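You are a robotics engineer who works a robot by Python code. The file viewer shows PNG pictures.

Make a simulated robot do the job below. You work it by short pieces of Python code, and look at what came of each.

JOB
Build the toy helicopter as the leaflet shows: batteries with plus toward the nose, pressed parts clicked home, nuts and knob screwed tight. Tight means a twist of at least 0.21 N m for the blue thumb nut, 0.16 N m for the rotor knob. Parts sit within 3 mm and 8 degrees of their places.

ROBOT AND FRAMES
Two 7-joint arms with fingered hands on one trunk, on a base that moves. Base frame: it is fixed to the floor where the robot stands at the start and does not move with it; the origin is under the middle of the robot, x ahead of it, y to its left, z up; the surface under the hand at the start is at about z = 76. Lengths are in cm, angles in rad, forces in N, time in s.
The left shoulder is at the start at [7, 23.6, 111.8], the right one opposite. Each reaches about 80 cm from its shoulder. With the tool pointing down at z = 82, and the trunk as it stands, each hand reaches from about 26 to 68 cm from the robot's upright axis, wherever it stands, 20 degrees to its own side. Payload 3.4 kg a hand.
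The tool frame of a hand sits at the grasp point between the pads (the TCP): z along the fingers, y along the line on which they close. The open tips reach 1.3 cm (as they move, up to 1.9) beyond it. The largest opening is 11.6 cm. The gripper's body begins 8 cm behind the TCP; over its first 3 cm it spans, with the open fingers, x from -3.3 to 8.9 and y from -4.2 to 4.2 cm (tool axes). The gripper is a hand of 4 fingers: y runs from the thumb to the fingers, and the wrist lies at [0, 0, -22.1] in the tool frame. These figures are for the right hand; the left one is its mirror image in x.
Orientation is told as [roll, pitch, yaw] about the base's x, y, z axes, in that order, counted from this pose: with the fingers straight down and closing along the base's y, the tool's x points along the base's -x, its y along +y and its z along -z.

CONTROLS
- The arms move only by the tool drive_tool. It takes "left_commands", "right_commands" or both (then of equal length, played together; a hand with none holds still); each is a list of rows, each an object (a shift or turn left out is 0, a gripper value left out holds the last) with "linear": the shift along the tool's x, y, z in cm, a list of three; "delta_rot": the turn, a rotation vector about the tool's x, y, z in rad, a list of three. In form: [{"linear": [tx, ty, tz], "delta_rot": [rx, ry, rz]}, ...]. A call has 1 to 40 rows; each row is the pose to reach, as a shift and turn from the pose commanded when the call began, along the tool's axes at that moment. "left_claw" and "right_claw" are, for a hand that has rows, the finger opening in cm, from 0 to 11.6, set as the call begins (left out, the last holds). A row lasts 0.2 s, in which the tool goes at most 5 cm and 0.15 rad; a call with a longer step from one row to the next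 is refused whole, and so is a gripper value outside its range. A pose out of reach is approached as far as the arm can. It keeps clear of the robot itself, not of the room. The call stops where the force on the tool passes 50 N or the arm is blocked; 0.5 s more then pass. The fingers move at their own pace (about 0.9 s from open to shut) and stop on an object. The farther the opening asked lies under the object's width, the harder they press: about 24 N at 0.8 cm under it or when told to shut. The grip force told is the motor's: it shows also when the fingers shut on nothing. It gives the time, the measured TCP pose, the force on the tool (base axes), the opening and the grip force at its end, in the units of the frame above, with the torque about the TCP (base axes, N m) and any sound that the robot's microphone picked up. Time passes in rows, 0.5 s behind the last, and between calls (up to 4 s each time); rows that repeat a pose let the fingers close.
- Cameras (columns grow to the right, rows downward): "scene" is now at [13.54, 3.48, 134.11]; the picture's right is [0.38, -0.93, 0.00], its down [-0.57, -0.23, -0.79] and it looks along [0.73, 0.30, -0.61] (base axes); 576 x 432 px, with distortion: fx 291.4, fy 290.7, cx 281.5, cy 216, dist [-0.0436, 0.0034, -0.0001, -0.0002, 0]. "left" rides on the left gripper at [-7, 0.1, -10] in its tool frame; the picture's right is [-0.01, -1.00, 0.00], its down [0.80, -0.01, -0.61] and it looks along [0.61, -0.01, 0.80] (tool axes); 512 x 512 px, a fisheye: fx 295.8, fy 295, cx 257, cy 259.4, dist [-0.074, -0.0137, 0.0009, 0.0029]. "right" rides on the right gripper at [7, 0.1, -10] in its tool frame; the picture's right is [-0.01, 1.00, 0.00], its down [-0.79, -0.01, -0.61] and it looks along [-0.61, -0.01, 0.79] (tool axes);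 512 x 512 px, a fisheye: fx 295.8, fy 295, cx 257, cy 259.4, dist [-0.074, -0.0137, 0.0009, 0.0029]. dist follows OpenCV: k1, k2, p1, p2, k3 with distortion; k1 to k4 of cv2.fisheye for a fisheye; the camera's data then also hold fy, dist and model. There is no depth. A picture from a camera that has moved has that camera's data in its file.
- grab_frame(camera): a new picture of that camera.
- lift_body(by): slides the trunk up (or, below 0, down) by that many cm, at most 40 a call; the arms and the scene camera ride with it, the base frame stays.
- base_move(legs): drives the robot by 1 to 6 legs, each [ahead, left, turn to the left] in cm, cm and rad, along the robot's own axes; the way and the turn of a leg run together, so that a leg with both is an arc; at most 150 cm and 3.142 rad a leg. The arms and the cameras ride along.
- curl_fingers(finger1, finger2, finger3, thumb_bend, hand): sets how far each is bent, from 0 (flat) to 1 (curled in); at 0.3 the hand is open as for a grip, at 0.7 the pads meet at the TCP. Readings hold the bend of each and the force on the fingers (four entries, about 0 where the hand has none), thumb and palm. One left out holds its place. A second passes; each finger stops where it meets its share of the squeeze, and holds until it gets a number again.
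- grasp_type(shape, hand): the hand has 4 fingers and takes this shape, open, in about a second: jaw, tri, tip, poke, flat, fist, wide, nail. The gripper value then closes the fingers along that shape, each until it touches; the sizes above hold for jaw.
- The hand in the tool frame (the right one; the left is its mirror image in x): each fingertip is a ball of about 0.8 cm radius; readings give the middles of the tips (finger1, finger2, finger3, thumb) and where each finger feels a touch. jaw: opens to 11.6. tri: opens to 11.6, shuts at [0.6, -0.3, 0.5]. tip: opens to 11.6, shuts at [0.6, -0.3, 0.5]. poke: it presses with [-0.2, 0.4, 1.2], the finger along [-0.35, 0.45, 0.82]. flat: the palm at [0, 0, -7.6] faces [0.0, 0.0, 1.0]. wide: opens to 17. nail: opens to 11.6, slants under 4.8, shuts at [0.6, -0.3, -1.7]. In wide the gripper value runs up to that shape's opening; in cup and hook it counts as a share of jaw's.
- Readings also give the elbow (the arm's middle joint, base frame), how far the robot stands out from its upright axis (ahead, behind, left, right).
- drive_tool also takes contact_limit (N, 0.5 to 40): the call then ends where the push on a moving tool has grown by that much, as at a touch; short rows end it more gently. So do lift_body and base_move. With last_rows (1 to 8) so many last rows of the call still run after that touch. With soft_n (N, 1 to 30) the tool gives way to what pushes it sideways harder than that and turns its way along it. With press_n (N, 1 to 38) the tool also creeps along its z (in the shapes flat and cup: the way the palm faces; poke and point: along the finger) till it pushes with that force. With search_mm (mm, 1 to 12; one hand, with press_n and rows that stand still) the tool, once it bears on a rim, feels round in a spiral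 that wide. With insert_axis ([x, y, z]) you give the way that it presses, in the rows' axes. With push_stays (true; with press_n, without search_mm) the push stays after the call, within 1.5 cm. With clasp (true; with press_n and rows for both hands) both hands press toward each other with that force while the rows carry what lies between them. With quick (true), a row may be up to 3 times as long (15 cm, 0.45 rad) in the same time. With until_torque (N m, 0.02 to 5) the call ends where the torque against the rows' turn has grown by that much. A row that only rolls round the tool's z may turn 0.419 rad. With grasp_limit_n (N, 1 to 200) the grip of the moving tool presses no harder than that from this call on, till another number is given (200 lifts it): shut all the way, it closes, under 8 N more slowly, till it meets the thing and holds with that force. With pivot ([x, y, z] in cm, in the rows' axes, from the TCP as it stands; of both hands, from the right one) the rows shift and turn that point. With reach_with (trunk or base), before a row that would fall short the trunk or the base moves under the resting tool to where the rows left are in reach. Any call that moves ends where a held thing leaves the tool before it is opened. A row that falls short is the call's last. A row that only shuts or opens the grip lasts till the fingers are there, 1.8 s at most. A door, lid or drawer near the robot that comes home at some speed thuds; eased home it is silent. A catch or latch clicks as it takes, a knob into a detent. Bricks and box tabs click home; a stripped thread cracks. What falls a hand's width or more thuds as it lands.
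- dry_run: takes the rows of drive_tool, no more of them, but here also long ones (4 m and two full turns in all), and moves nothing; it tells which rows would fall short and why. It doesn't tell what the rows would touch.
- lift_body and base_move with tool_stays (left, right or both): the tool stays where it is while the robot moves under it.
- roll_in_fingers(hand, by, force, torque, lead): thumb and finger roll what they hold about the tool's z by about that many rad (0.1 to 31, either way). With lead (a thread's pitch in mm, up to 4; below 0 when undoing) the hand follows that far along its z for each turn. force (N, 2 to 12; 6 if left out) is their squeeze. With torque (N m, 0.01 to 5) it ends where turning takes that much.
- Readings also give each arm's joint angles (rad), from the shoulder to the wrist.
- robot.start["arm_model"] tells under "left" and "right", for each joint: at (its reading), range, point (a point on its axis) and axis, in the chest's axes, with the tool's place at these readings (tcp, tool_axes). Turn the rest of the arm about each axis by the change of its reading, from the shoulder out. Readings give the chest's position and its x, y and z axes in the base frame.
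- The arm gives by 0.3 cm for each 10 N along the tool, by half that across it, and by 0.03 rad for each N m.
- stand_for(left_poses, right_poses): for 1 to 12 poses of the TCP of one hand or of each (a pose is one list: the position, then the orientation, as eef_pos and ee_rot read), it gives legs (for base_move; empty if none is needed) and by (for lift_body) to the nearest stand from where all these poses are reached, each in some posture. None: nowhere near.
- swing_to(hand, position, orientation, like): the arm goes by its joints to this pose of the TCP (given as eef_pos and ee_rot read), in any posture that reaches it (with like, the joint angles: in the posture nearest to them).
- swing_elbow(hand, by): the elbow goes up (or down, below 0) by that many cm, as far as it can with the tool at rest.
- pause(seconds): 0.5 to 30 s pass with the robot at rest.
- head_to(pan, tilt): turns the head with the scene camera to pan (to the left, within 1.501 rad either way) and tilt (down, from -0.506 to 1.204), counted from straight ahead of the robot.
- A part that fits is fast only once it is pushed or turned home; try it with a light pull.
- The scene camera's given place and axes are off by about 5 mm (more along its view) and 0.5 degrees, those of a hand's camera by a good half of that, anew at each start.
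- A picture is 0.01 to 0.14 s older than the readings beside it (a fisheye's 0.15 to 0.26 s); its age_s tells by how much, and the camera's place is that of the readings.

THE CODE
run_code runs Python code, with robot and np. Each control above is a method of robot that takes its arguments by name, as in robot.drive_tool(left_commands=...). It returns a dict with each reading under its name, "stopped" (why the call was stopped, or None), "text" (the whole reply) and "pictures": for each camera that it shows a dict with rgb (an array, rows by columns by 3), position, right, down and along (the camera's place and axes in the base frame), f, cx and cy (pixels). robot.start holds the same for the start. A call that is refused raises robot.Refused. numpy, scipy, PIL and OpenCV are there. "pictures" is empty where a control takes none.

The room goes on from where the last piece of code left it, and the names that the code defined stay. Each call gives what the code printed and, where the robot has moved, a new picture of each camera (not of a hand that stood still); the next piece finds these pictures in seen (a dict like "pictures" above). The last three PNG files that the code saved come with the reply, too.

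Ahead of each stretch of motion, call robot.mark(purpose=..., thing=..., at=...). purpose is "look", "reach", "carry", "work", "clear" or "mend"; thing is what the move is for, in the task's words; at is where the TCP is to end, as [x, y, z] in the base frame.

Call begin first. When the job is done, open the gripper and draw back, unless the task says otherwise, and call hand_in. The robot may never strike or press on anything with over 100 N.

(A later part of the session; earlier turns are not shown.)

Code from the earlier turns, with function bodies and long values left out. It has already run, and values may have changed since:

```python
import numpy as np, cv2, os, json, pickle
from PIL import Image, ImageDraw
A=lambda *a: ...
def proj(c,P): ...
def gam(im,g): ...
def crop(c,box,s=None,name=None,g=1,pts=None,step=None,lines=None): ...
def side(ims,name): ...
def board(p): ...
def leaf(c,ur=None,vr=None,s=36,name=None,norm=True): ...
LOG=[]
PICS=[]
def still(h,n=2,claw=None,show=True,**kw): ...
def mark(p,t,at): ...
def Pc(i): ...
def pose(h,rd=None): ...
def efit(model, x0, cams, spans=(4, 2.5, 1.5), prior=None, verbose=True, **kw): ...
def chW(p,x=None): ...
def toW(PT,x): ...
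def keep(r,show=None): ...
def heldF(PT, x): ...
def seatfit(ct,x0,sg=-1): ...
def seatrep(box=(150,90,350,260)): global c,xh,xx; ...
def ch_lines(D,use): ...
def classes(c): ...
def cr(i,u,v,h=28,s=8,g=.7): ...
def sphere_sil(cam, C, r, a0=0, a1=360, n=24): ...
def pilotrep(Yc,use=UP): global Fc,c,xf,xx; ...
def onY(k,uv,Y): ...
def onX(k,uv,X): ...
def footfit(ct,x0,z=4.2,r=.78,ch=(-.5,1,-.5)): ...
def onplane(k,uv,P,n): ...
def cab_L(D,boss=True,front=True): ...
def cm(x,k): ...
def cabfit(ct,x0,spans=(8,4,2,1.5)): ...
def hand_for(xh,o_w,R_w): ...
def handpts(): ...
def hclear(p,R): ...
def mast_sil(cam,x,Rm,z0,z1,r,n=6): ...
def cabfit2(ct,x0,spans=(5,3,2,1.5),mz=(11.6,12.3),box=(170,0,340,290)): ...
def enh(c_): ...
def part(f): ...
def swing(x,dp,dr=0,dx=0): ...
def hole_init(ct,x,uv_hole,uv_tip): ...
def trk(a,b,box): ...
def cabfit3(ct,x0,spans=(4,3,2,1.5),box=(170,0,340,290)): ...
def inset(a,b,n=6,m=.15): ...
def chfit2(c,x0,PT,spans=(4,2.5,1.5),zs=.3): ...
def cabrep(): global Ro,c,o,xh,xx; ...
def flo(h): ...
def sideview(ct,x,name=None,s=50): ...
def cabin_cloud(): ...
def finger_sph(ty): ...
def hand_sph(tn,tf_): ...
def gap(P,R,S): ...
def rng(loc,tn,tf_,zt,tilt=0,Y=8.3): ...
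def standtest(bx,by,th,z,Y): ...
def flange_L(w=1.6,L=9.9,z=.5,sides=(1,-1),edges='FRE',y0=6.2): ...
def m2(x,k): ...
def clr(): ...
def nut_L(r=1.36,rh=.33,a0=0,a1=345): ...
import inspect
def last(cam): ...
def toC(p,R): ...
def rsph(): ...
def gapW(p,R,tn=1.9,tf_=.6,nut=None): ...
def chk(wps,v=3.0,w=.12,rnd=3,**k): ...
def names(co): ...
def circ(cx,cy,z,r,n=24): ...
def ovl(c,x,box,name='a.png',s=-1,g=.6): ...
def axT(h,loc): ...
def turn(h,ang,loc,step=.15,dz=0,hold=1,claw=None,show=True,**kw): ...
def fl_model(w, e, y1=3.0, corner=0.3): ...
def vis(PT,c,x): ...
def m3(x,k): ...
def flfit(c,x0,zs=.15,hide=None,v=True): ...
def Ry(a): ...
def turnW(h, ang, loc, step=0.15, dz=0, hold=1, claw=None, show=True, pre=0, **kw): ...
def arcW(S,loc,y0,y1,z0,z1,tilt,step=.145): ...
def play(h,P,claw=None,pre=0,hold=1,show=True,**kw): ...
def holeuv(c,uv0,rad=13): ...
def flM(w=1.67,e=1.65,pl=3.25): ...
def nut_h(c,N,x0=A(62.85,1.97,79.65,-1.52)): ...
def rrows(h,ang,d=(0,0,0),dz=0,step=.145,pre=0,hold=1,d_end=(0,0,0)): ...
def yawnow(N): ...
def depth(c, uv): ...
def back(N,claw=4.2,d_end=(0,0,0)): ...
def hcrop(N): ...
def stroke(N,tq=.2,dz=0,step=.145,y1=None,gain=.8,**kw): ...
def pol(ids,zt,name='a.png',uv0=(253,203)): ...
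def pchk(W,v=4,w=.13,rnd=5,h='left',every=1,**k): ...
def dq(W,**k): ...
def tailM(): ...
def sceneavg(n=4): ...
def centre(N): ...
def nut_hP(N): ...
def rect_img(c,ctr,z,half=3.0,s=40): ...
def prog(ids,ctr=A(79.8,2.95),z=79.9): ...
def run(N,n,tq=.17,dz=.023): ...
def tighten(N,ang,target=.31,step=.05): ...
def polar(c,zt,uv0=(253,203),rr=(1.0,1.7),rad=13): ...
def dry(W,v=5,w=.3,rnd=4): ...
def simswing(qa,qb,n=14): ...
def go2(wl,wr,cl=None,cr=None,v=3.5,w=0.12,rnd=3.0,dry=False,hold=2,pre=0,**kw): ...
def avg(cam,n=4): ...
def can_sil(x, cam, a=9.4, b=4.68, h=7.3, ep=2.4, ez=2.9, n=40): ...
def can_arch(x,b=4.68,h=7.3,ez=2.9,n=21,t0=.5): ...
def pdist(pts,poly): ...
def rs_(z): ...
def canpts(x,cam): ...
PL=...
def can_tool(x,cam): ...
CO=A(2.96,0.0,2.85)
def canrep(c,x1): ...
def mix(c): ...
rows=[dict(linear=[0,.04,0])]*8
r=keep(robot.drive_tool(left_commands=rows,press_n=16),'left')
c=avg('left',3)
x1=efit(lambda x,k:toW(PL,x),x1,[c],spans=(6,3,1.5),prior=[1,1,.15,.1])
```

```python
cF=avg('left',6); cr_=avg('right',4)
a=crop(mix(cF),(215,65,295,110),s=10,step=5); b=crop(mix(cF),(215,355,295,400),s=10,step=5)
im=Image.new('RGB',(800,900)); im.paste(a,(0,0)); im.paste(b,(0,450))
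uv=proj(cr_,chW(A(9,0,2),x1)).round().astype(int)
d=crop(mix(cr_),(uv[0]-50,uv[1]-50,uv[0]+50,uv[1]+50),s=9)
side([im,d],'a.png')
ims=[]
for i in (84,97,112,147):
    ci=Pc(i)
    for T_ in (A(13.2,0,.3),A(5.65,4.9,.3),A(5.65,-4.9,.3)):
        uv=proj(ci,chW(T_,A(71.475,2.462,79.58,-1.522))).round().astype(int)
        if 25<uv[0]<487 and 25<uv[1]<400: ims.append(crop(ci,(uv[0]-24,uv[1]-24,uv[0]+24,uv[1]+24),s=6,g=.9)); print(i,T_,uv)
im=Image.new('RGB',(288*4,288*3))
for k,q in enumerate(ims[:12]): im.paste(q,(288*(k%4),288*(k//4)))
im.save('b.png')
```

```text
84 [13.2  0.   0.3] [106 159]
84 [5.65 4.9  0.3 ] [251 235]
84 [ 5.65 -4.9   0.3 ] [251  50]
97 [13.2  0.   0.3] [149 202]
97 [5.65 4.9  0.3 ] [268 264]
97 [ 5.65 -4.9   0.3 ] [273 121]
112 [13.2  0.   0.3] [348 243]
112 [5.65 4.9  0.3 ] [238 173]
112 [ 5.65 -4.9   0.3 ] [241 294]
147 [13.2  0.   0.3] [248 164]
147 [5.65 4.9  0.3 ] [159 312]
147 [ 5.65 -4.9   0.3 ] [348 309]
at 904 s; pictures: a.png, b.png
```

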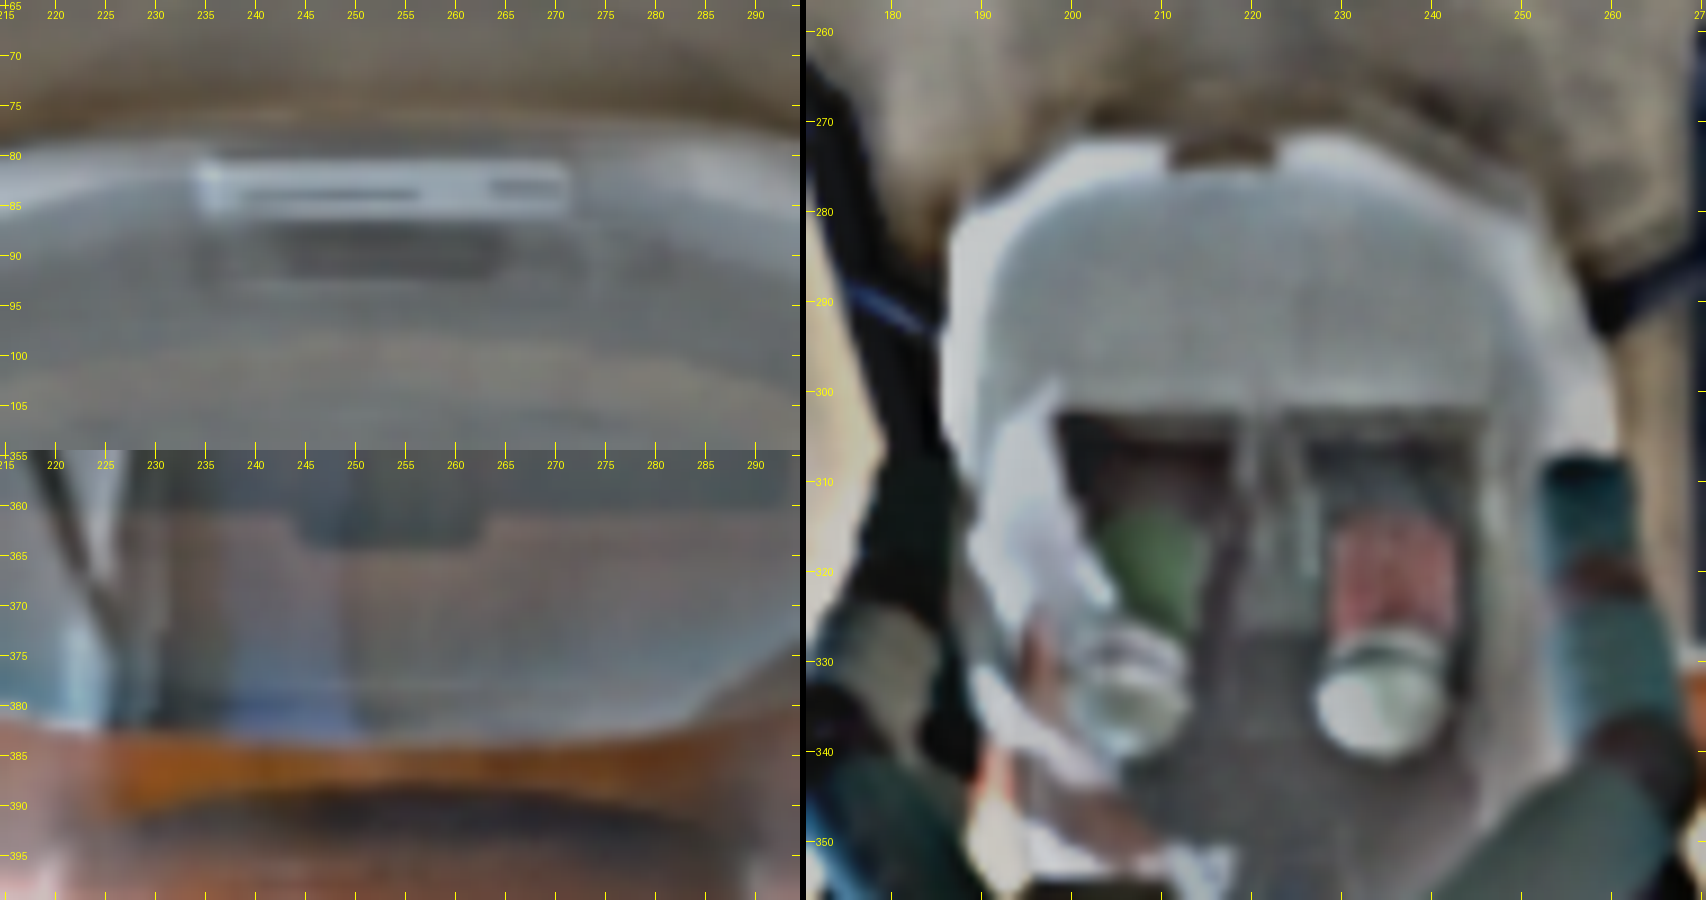

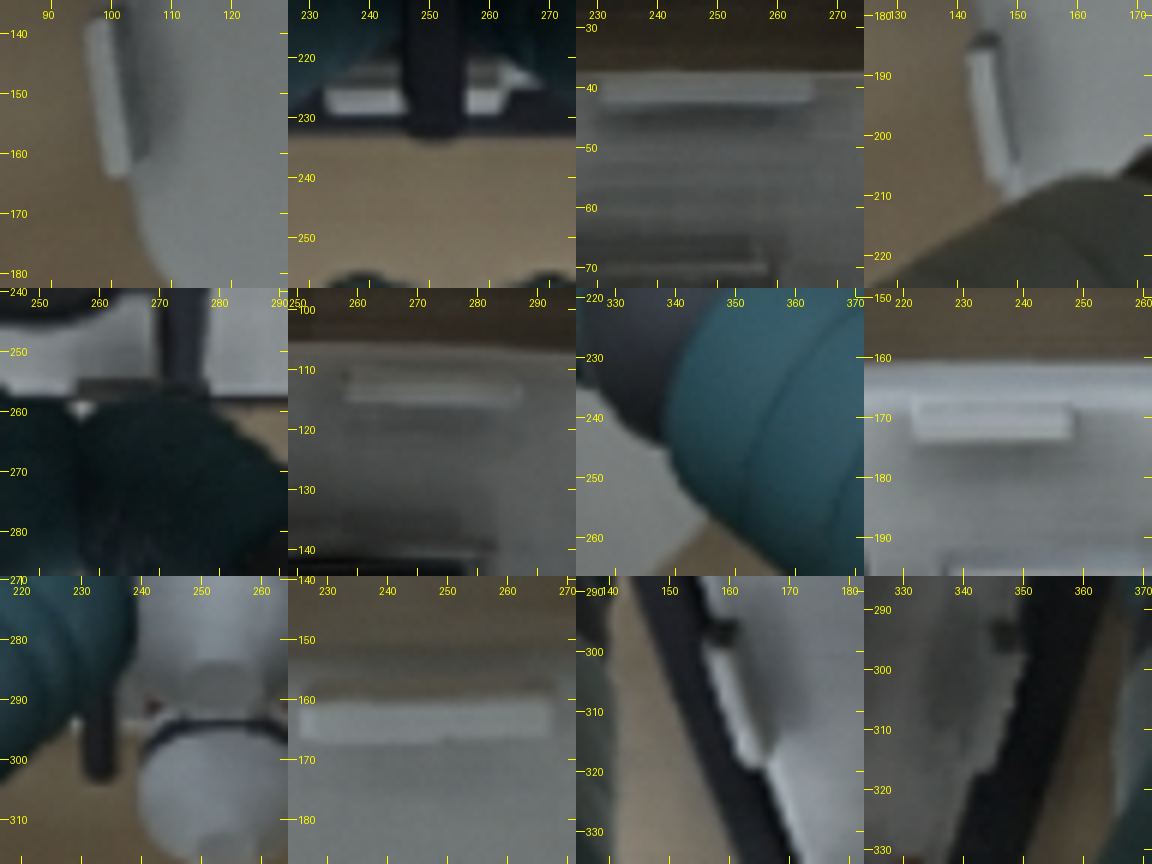

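```python
mark('work','seat the clear canopy behind the nose tab',pose('left')[0])
rows=[dict(linear=l) for l in ([0,0,-.3],[0,0,-.6],[.1,.02,-.68],[.2,.04,-.68],[.2,.04,-.68],[.2,.04,-.68])]
r=keep(robot.drive_tool(left_commands=rows),'left')
c=avg('left',5); x1=efit(lambda x,k:toW(PL,x),x1,[c],spans=(6,3,1.5),prior=[1,1,.15,.1]); canrep(c,x1)
def ends(c):
    a=crop(mix(c),(215,65,295,110),s=10,step=5); b=crop(mix(c),(215,355,295,400),s=10,step=5)
    im=Image.new('RGB',(800,900)); im.paste(a,(0,0)); im.paste(b,(0,450))
    l=crop(mix(c),(140,190,185,280),s=10,step=5); r_=crop(mix(c),(325,190,370,280),s=10,step=5)
    side([im,l,r_],'a.png')
ends(c)
```

```text
t 905.2 | base [25.82, -3.39, -0.15] chest z 127.16 
  left [71.71, -4.08, 82.56] [0.002, 0.0, -1.531] F [0.8, -5.5, 0.8] T [-0.05, 0.05, -0.02] w 8.35 gf 13.9 ff [10.4, 13.1, 11.9, 0.0, 10.8, 0.0] tip
    tips [[-1.86, 4.85, 0.44], [1.84, 5.07, 0.47], [1.91, -4.92, 0.48], [-1.92, -4.68, 0.49]] q [0.902, 0.363, -1.382, 1.426, 0.962, -1.415, 1.241] elb [58.42, 23.1, 110.98]
  > left_mean force: [0.52, -4.01, 1.15]
  > left_touch: [[-1.85, 4.35, 0.57], [1.87, 4.64, 0.49], [1.92, -4.54, 0.58], [-1.86, -4.23, 0.45]]
fit [71.404  2.301 79.317 -1.523] sd [0.038 0.016 0.034 0.004] n 44 med 0.34
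canopy origin in chassis [3.54 0.01 0.44] dyaw -0.009
at 905 s; pictures: scene, a.png
```

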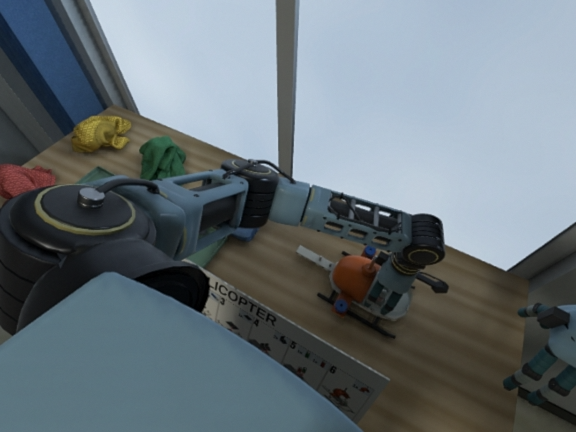

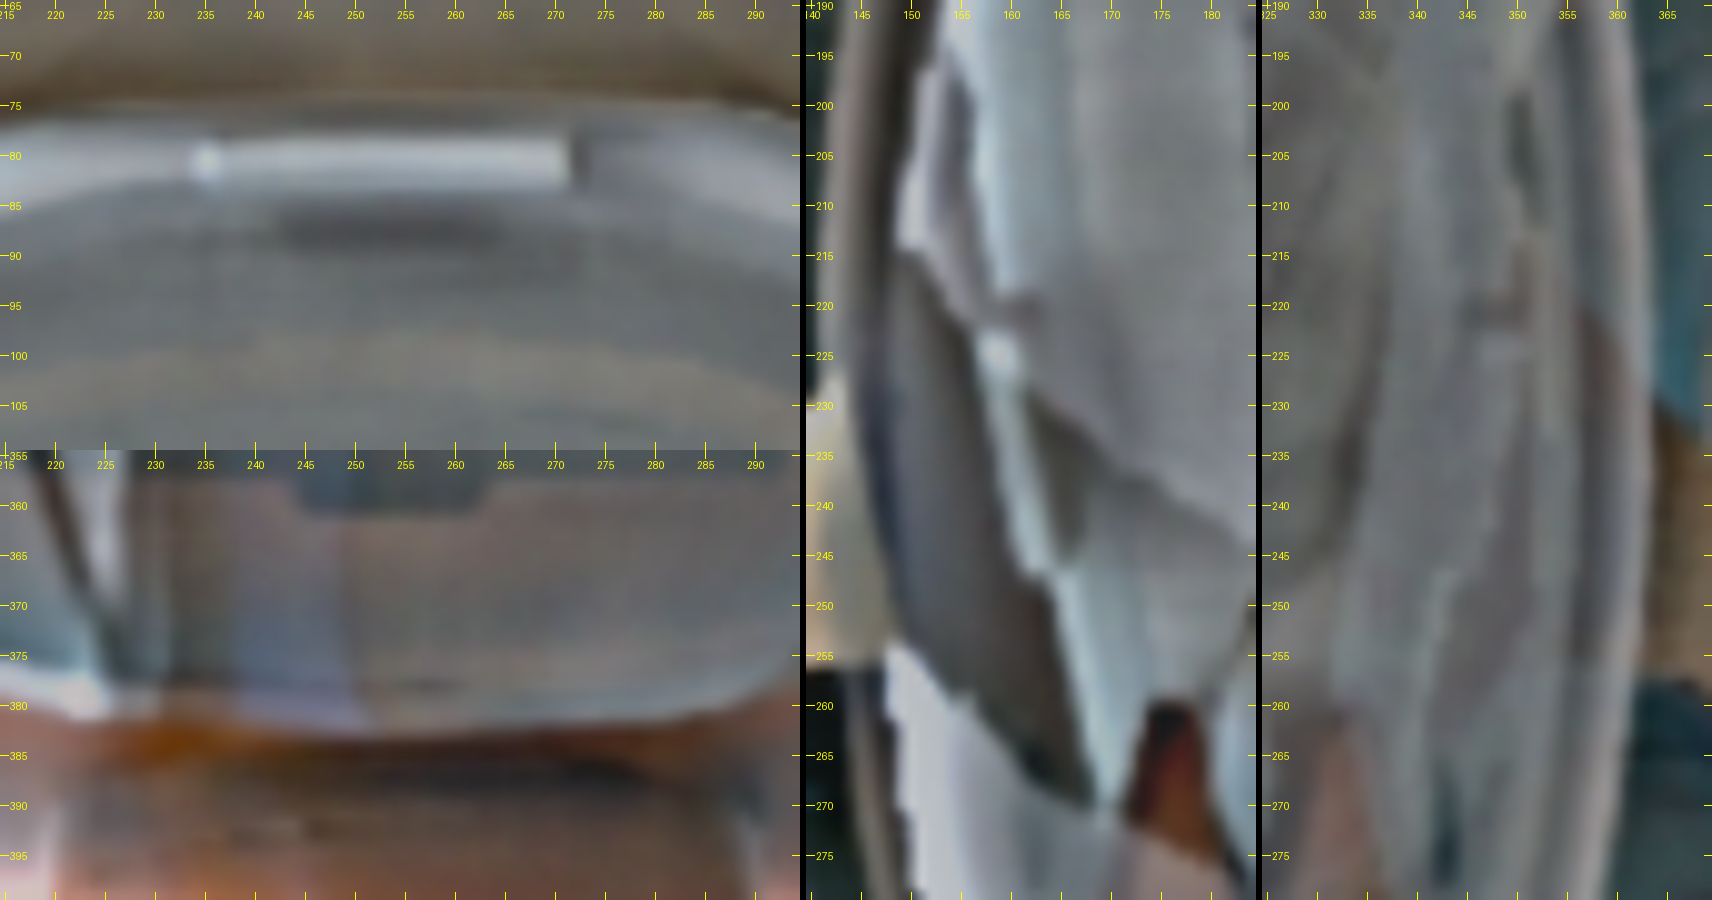

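```python
rows=[dict(linear=[-.04*k,0,0],delta_rot=[0,.018*k,0]) for k in (.33,.66,1,1,1,1,1,1,1,1)]
r=keep(robot.drive_tool(left_commands=rows,pivot=[2.96,0,-4.55],press_n=10),'left'); print([l for l in r['text'].split('\n') if 'heard' in l or 'sound' in l])
c=avg('left',5); x1=efit(lambda x,k:toW(PL,x),x1,[c],spans=(6,3,1.5),prior=[1,1,.15,.1]); canrep(c,x1); ends(c)
```

```text
t 907.5 | base [25.82, -3.38, -0.15] chest z 127.27 
  left [71.64, -4.15, 82.61] [0.005, 0.013, -1.533] F [-1.6, -5.0, 9.9] T [-0.17, 0.05, -0.03] w 8.35 gf 14.3 ff [10.2, 12.9, 12.2, 0.1, 11.2, 0.0] tip
    tips [[-1.86, 4.85, 0.44], [1.84, 5.07, 0.47], [1.91, -4.92, 0.48], [-1.92, -4.68, 0.49]] q [0.904, 0.349, -1.386, 1.407, 0.956, -1.424, 1.237] elb [58.69, 22.6, 111.04]
  > left_mean force: [-0.02, -4.66, 9.55]
  > left_touch: [[-1.78, 4.43, 0.49], [1.88, 4.56, 0.5], [1.87, -4.45, 0.53], [-1.82, -4.23, 0.56]]
[]
fit [71.554  2.264 79.311 -1.523] sd [0.043 0.014 0.033 0.005] n 42 med 0.33
canopy origin in chassis [3.51 0.03 0.39] dyaw -0.009
at 908 s; pictures: scene, a.png
```

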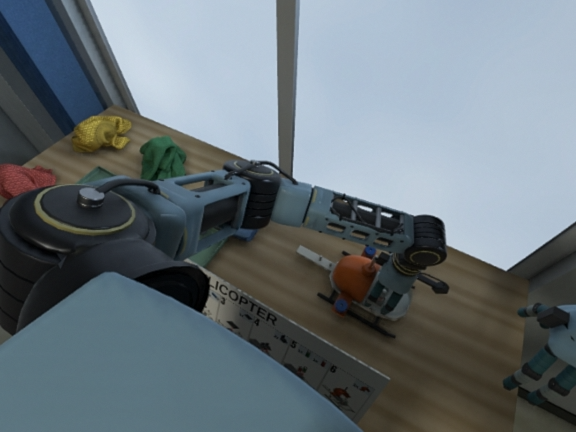

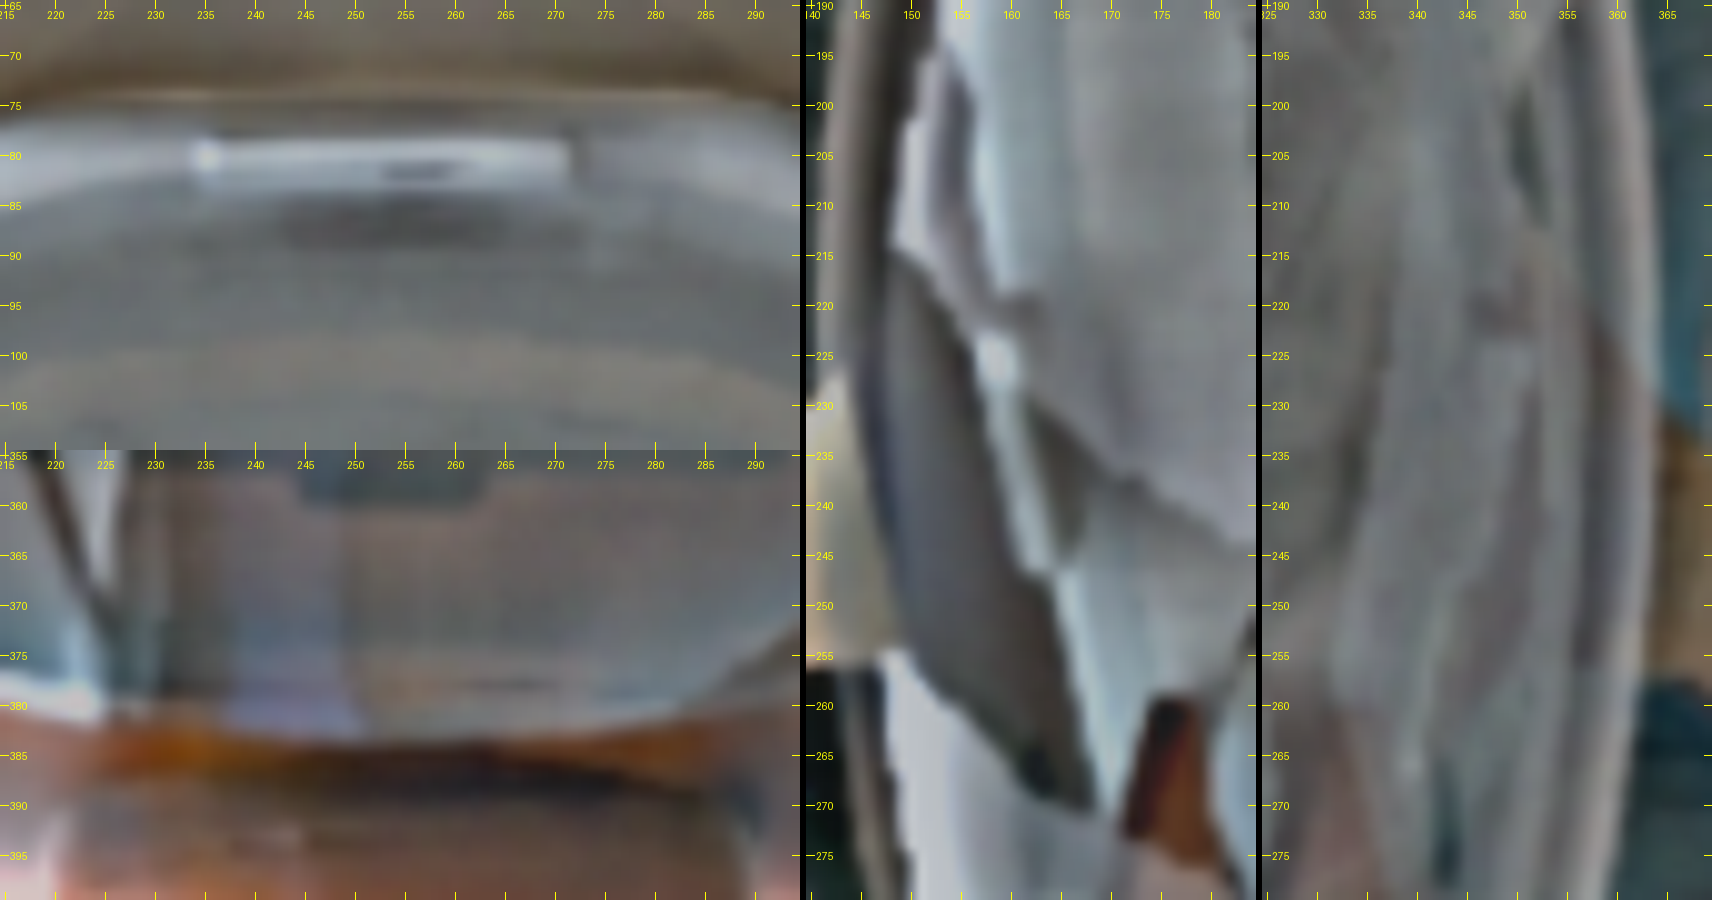

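```python
L2=[r_ for r_ in LOG if 'left_eef_pos' in r_]
for k,r_ in enumerate(L2):
    if 'heard' in r_['text']:
        print('---')
        for q_ in L2[k-3:k+2]: print(q_['time_s'],q_['left_eef_pos'],'F',q_['left_force'],q_.get('left_mean force'),q_['left_finger forces'][:5],[l for l in q_['text'].split('\n') if 'heard' in l],(q_['stopped'] or '')[:60])
import os; print([f for f in os.listdir('.')][:80])
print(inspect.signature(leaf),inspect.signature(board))
for i in range(0,14): print(i,PICS[i]['cam'],PICS[i]['position'])
```

```text
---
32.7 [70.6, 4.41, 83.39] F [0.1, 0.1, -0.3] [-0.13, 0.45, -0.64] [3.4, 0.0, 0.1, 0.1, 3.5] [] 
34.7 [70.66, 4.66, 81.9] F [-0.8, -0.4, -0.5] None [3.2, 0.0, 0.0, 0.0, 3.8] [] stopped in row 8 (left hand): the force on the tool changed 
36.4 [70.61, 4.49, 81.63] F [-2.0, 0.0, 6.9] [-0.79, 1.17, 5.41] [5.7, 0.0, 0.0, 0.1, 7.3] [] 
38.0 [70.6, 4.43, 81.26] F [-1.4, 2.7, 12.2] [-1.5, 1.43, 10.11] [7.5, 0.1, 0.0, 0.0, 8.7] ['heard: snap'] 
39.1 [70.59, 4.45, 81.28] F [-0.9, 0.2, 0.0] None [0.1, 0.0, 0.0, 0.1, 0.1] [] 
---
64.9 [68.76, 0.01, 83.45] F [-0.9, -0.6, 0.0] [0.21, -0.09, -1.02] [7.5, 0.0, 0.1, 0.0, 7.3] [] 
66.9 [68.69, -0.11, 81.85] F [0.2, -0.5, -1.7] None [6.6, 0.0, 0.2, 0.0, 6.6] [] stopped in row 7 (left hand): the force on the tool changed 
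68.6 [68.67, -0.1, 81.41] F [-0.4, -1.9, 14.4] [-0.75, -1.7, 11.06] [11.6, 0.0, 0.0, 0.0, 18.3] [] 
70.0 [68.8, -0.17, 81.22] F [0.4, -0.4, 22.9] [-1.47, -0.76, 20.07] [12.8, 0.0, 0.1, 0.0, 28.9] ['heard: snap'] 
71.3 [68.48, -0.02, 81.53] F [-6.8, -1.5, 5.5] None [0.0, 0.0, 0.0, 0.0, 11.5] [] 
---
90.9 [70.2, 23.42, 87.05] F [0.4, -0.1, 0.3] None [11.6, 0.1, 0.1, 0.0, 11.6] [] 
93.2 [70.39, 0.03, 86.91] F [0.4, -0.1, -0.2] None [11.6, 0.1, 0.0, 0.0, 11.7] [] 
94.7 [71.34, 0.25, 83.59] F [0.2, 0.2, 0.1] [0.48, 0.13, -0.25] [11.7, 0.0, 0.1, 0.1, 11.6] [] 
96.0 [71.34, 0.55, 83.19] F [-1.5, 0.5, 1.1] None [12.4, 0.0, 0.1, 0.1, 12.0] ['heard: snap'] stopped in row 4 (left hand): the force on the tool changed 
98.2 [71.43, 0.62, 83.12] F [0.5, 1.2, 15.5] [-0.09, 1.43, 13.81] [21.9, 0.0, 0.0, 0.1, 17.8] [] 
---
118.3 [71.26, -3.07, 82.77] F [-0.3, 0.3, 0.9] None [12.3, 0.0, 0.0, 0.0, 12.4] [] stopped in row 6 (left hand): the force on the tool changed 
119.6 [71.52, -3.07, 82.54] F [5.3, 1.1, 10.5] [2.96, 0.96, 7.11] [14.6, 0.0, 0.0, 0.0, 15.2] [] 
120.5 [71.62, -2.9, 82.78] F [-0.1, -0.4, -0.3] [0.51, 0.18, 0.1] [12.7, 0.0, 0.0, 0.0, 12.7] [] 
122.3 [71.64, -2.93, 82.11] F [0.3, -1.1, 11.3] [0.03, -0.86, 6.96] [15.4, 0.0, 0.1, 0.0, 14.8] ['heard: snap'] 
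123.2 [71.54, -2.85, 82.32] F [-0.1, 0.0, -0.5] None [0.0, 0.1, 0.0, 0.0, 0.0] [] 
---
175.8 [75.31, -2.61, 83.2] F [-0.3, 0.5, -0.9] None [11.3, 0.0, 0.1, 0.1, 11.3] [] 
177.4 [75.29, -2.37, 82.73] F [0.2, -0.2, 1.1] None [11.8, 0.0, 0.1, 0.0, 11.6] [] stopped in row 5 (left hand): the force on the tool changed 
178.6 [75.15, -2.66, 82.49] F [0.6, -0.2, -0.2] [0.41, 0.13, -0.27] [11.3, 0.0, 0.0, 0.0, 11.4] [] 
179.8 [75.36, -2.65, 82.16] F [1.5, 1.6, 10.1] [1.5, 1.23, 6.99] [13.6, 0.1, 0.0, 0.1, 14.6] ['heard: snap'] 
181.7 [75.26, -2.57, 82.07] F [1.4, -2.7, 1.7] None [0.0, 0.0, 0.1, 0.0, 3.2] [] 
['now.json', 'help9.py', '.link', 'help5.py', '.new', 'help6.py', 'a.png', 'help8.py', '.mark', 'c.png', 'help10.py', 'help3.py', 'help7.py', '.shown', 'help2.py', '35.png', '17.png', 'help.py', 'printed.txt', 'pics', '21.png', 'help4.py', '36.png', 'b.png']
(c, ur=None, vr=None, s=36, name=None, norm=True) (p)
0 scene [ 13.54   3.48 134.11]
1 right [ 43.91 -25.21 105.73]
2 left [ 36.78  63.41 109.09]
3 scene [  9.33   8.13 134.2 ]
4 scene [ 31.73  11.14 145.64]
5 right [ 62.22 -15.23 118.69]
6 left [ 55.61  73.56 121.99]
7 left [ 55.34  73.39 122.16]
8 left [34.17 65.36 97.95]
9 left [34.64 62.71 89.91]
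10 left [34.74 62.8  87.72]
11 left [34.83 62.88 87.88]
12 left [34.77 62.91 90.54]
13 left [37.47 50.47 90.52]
at 908 s; pictures: none, as the robot has not moved
```

```python
for i in (0,3,4):
    try: leaf(Pc(i),name=f'l{i}.png')
    except Exception as e: print(i,e)
print(open('now.json').read()[:300] if False else '')
```

```text
at 908 s; pictures: l0.png, l3.png, l4.png
```

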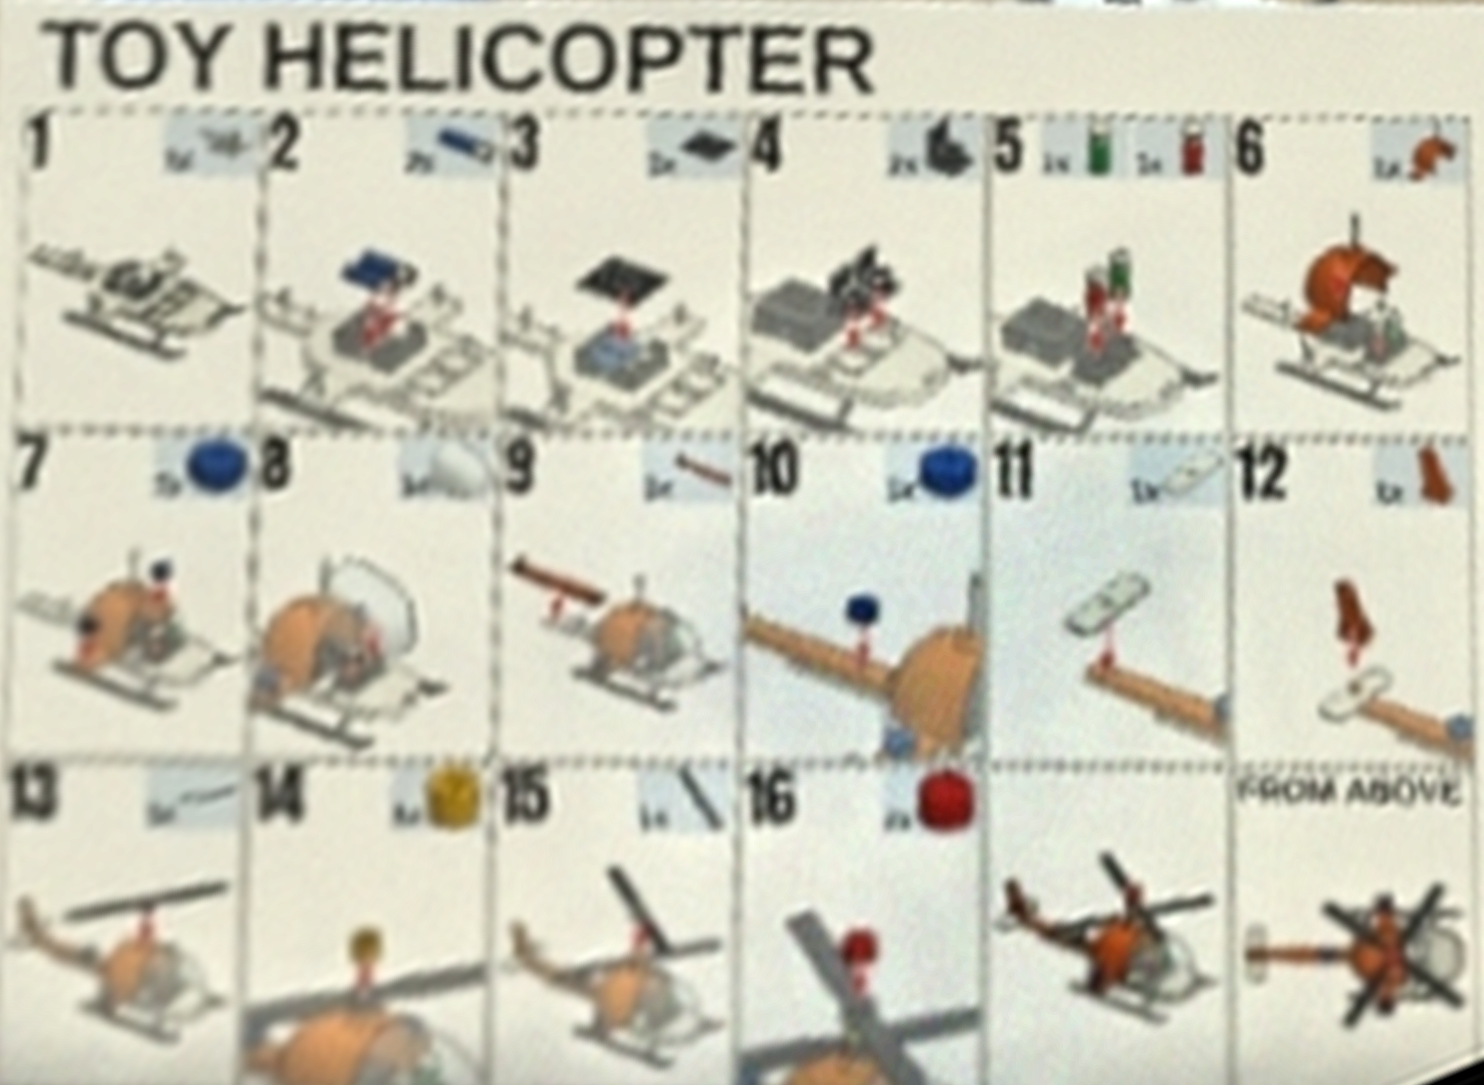

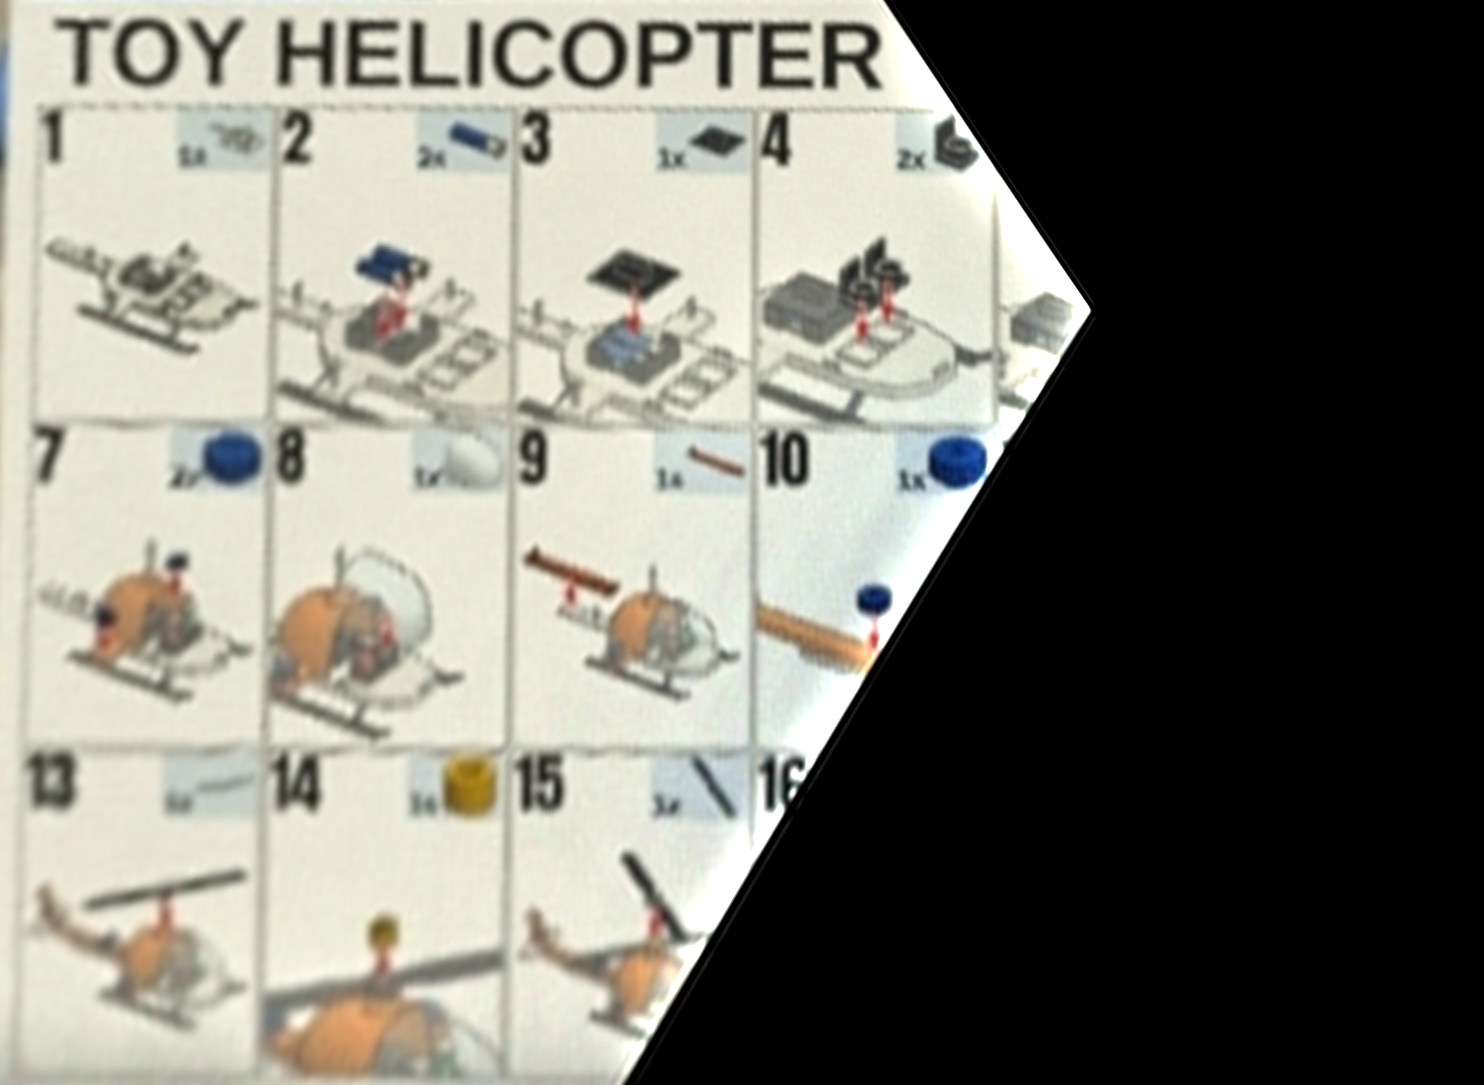

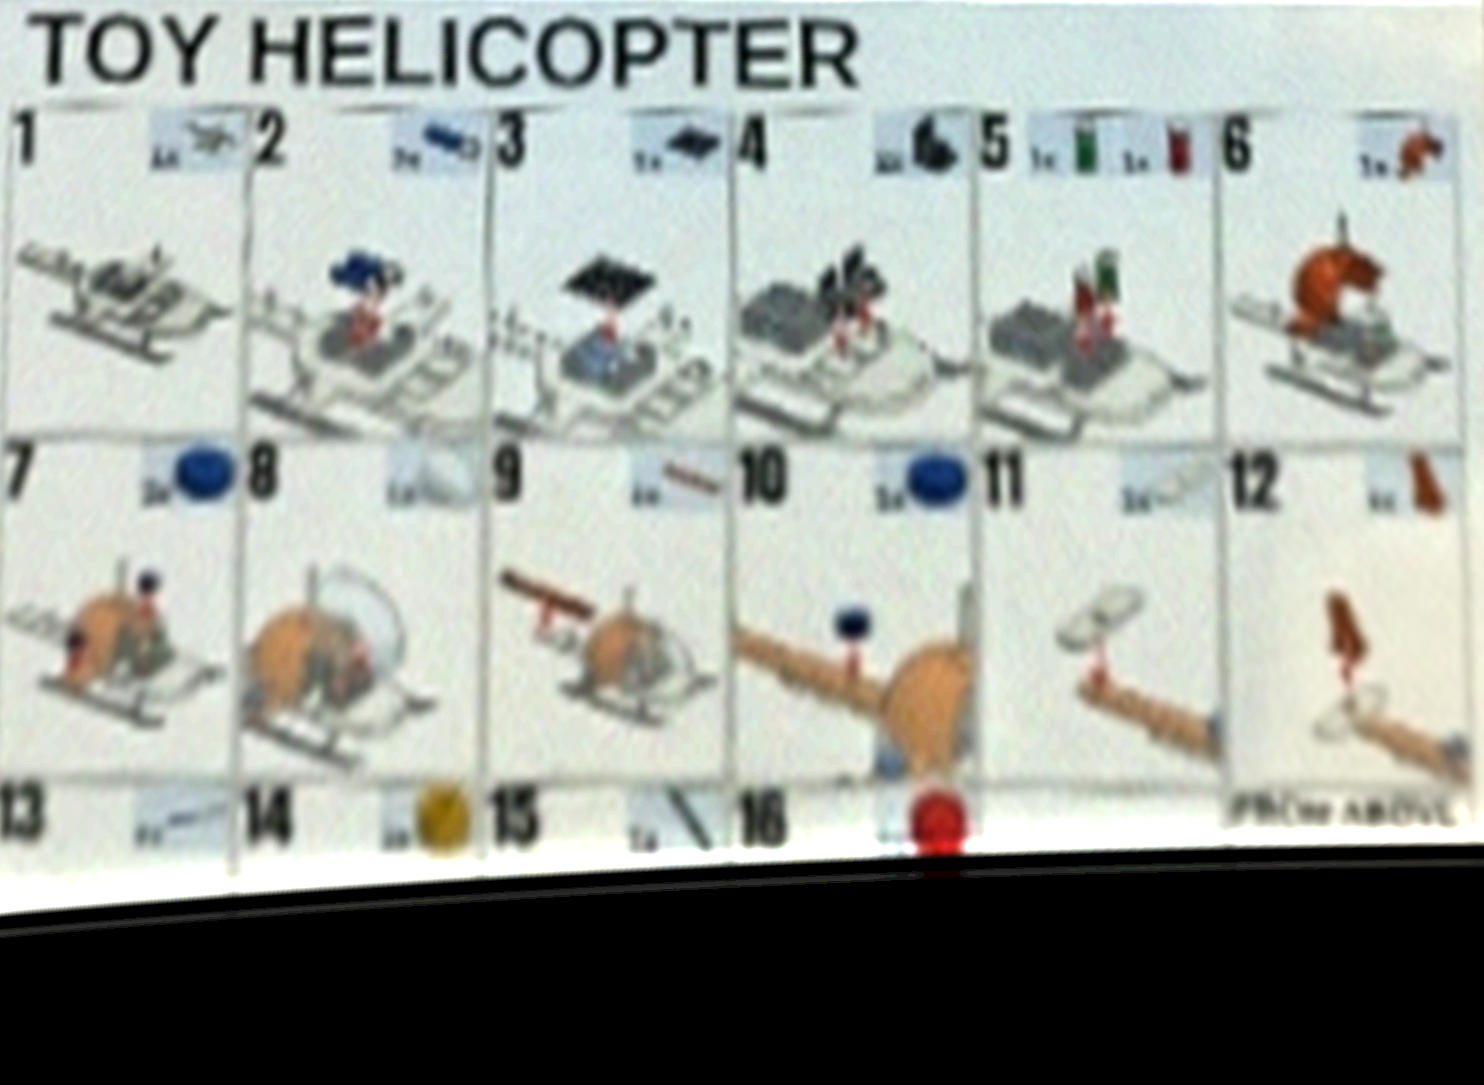

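```python
rows=[dict(linear=[-.05*k,0,-.75*k],delta_rot=[0,.032*k*k,0]) for k in (.33,.66,1,1,1)]
r=keep(robot.drive_tool(left_commands=rows,pivot=CO.tolist()),'left')
rows=[dict(linear=[x_,0,0]) for x_ in (.06,.12,.18,.24,.3)]
if abs(r['left_mean force'][1])<1.5: r=keep(robot.drive_tool(left_commands=rows,contact_limit=2),'left')
c=avg('left',5); x1=efit(lambda x,k:toW(PL,x),x1,[c],spans=(6,3,1.5),prior=[1,1,.15,.1]); canrep(c,x1); ends(c)
```

```text
t 909.0 | base [25.82, -3.38, -0.15] chest z 127.15 
  left [71.66, -4.04, 82.77] [-0.002, 0.053, -1.529] F [0.1, -1.9, 0.0] T [-0.04, 0.04, -0.01] w 8.35 gf 14.0 ff [10.0, 12.7, 12.1, 0.0, 10.8, 0.1] tip
    tips [[-1.86, 4.85, 0.44], [1.84, 5.07, 0.47], [1.91, -4.92, 0.48], [-1.92, -4.68, 0.49]] q [0.916, 0.326, -1.395, 1.391, 0.951, -1.463, 1.25] elb [58.66, 21.9, 111.38]
  > left_mean force: [-0.31, -1.39, -1.24]
  > left_touch: [[-1.81, 4.41, 0.55], [1.88, 4.56, 0.5], [1.93, -4.52, 0.65], [-1.73, -4.19, 0.52]]
t 910.7 | base [25.82, -3.38, -0.15] chest z 127.15 | STOP: stopped in row 5 (left hand): the force on the tool changed by as much as was asked; the commanded pose now li
  left [71.82, -3.95, 82.83] [0.001, 0.05, -1.532] F [-0.5, -1.5, -1.1] T [-0.05, 0.02, -0.07] w 8.36 gf 13.5 ff [10.4, 12.5, 11.9, 0.0, 11.2, 0.0] tip
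    tips [[-1.86, 4.85, 0.44], [1.84, 5.07, 0.47], [1.91, -4.92, 0.48], [-1.92, -4.68, 0.49]] q [0.916, 0.332, -1.391, 1.396, 0.953, -1.464, 1.248] elb [58.55, 22.05, 111.38]
  > left_touch: [[-1.8, 4.44, 0.52], [1.85, 4.63, 0.52], [1.96, -4.5, 0.57], [-1.82, -4.2, 0.46]]
fit [71.487  2.354 79.318 -1.523] sd [0.039 0.019 0.034 0.005] n 46 med 0.4
canopy origin in chassis [3.26 0.04 0.77] dyaw -0.007
at 911 s; pictures: scene, a.png
```

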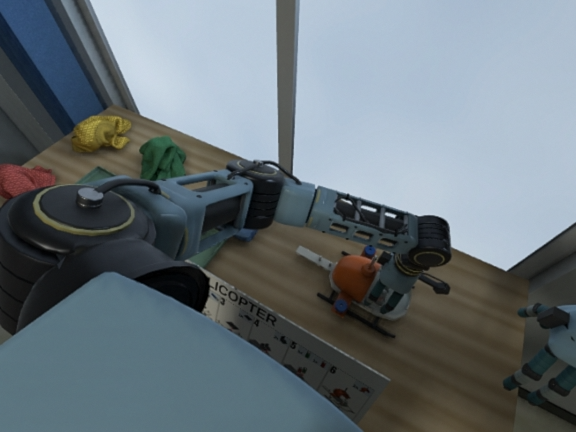

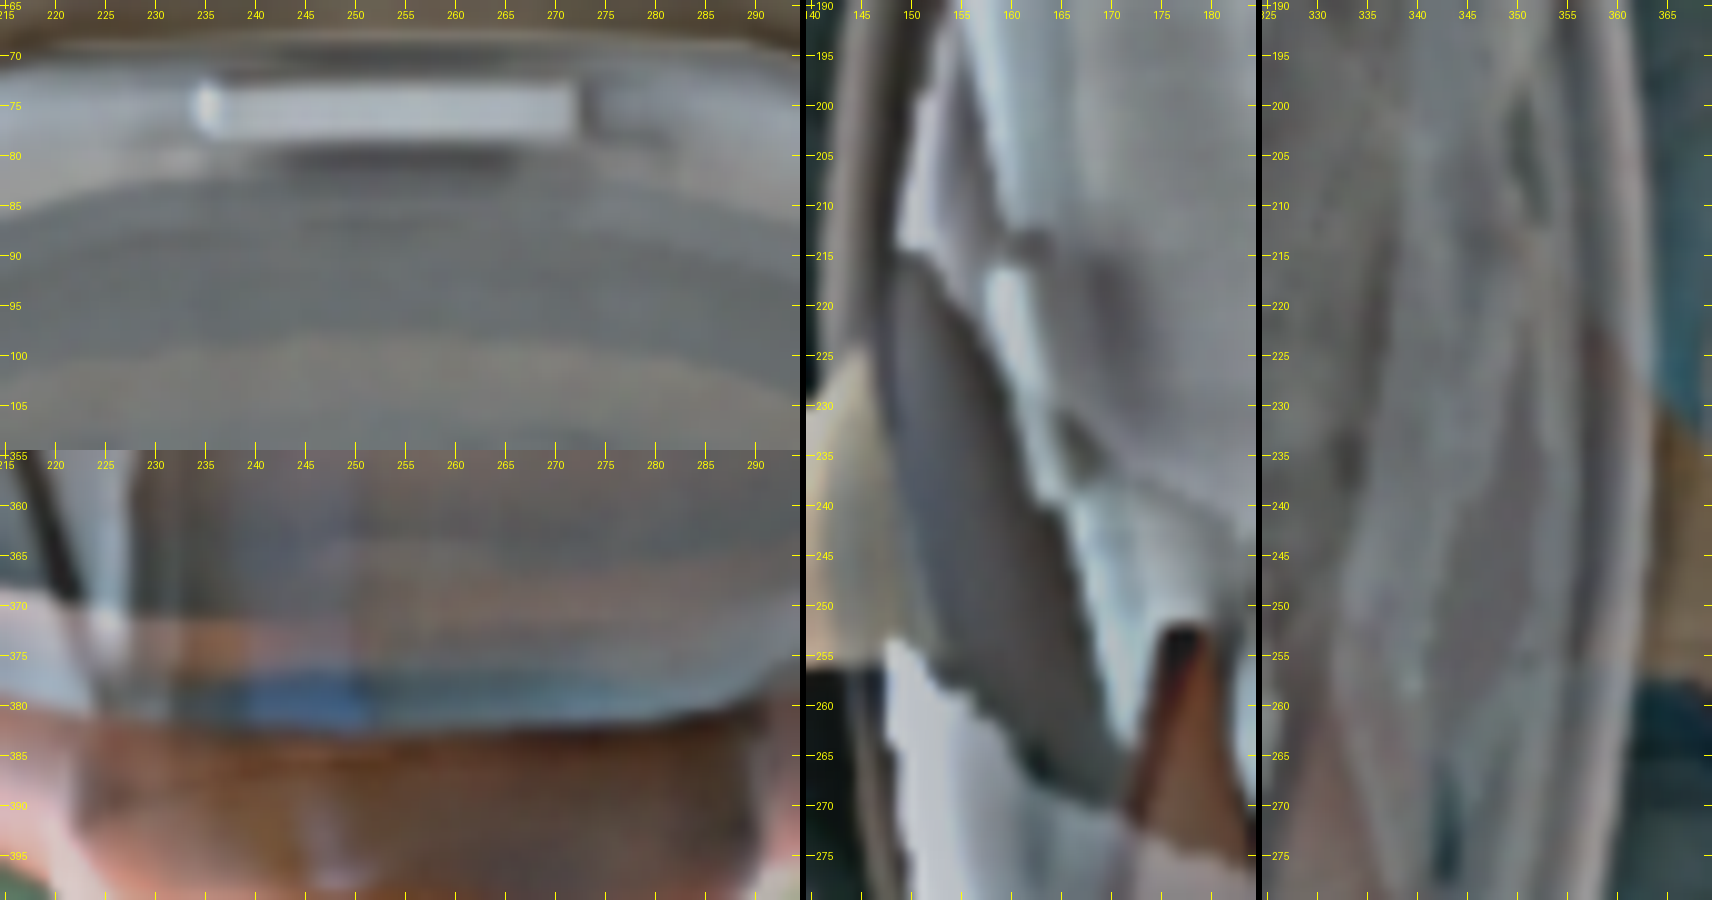

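```python
p,R=pose('left'); ax=R.T@A(0,0,-1.)
rows=[dict(linear=[-.07*k,0,0]) for k in (.5,1,1,1,1,1,1,1,1,1,1,1)]
r=keep(robot.drive_tool(left_commands=rows,press_n=12,insert_axis=ax.tolist()),'left'); print([l for l in r['text'].split('\n') if 'heard' in l or 'sound' in l])
c=avg('left',5); x1=efit(lambda x,k:toW(PL,x),x1,[c],spans=(6,3,1.5),prior=[1,1,.15,.1]); canrep(c,x1); ends(c)
```

```text
t 913.8 | base [25.82, -3.38, -0.15] chest z 127.12 
  left [71.72, -3.88, 82.28] [0.0, 0.05, -1.528] F [-1.8, 1.1, 12.4] T [-0.05, 0.11, -0.05] w 8.35 gf 13.9 ff [10.3, 12.4, 12.4, 0.0, 11.4, 0.0] tip
    tips [[-1.86, 4.85, 0.44], [1.84, 5.07, 0.47], [1.91, -4.92, 0.48], [-1.92, -4.68, 0.49]] q [0.908, 0.321, -1.391, 1.372, 0.948, -1.452, 1.239] elb [58.57, 21.59, 111.01]
  > left_mean force: [-1.11, 0.4, 11.64]
  > left_touch: [[-1.81, 4.46, 0.46], [1.93, 4.59, 0.47], [1.92, -4.5, 0.58], [-1.86, -4.21, 0.47]]
  > heard: snap
['heard: snap']
fit [71.468  2.365 79.303 -1.511] sd [0.039 0.013 0.036 0.005] n 42 med 0.35
canopy origin in chassis [3.3  0.04 0.36] dyaw -0.018
at 914 s; pictures: scene, left, a.png
```

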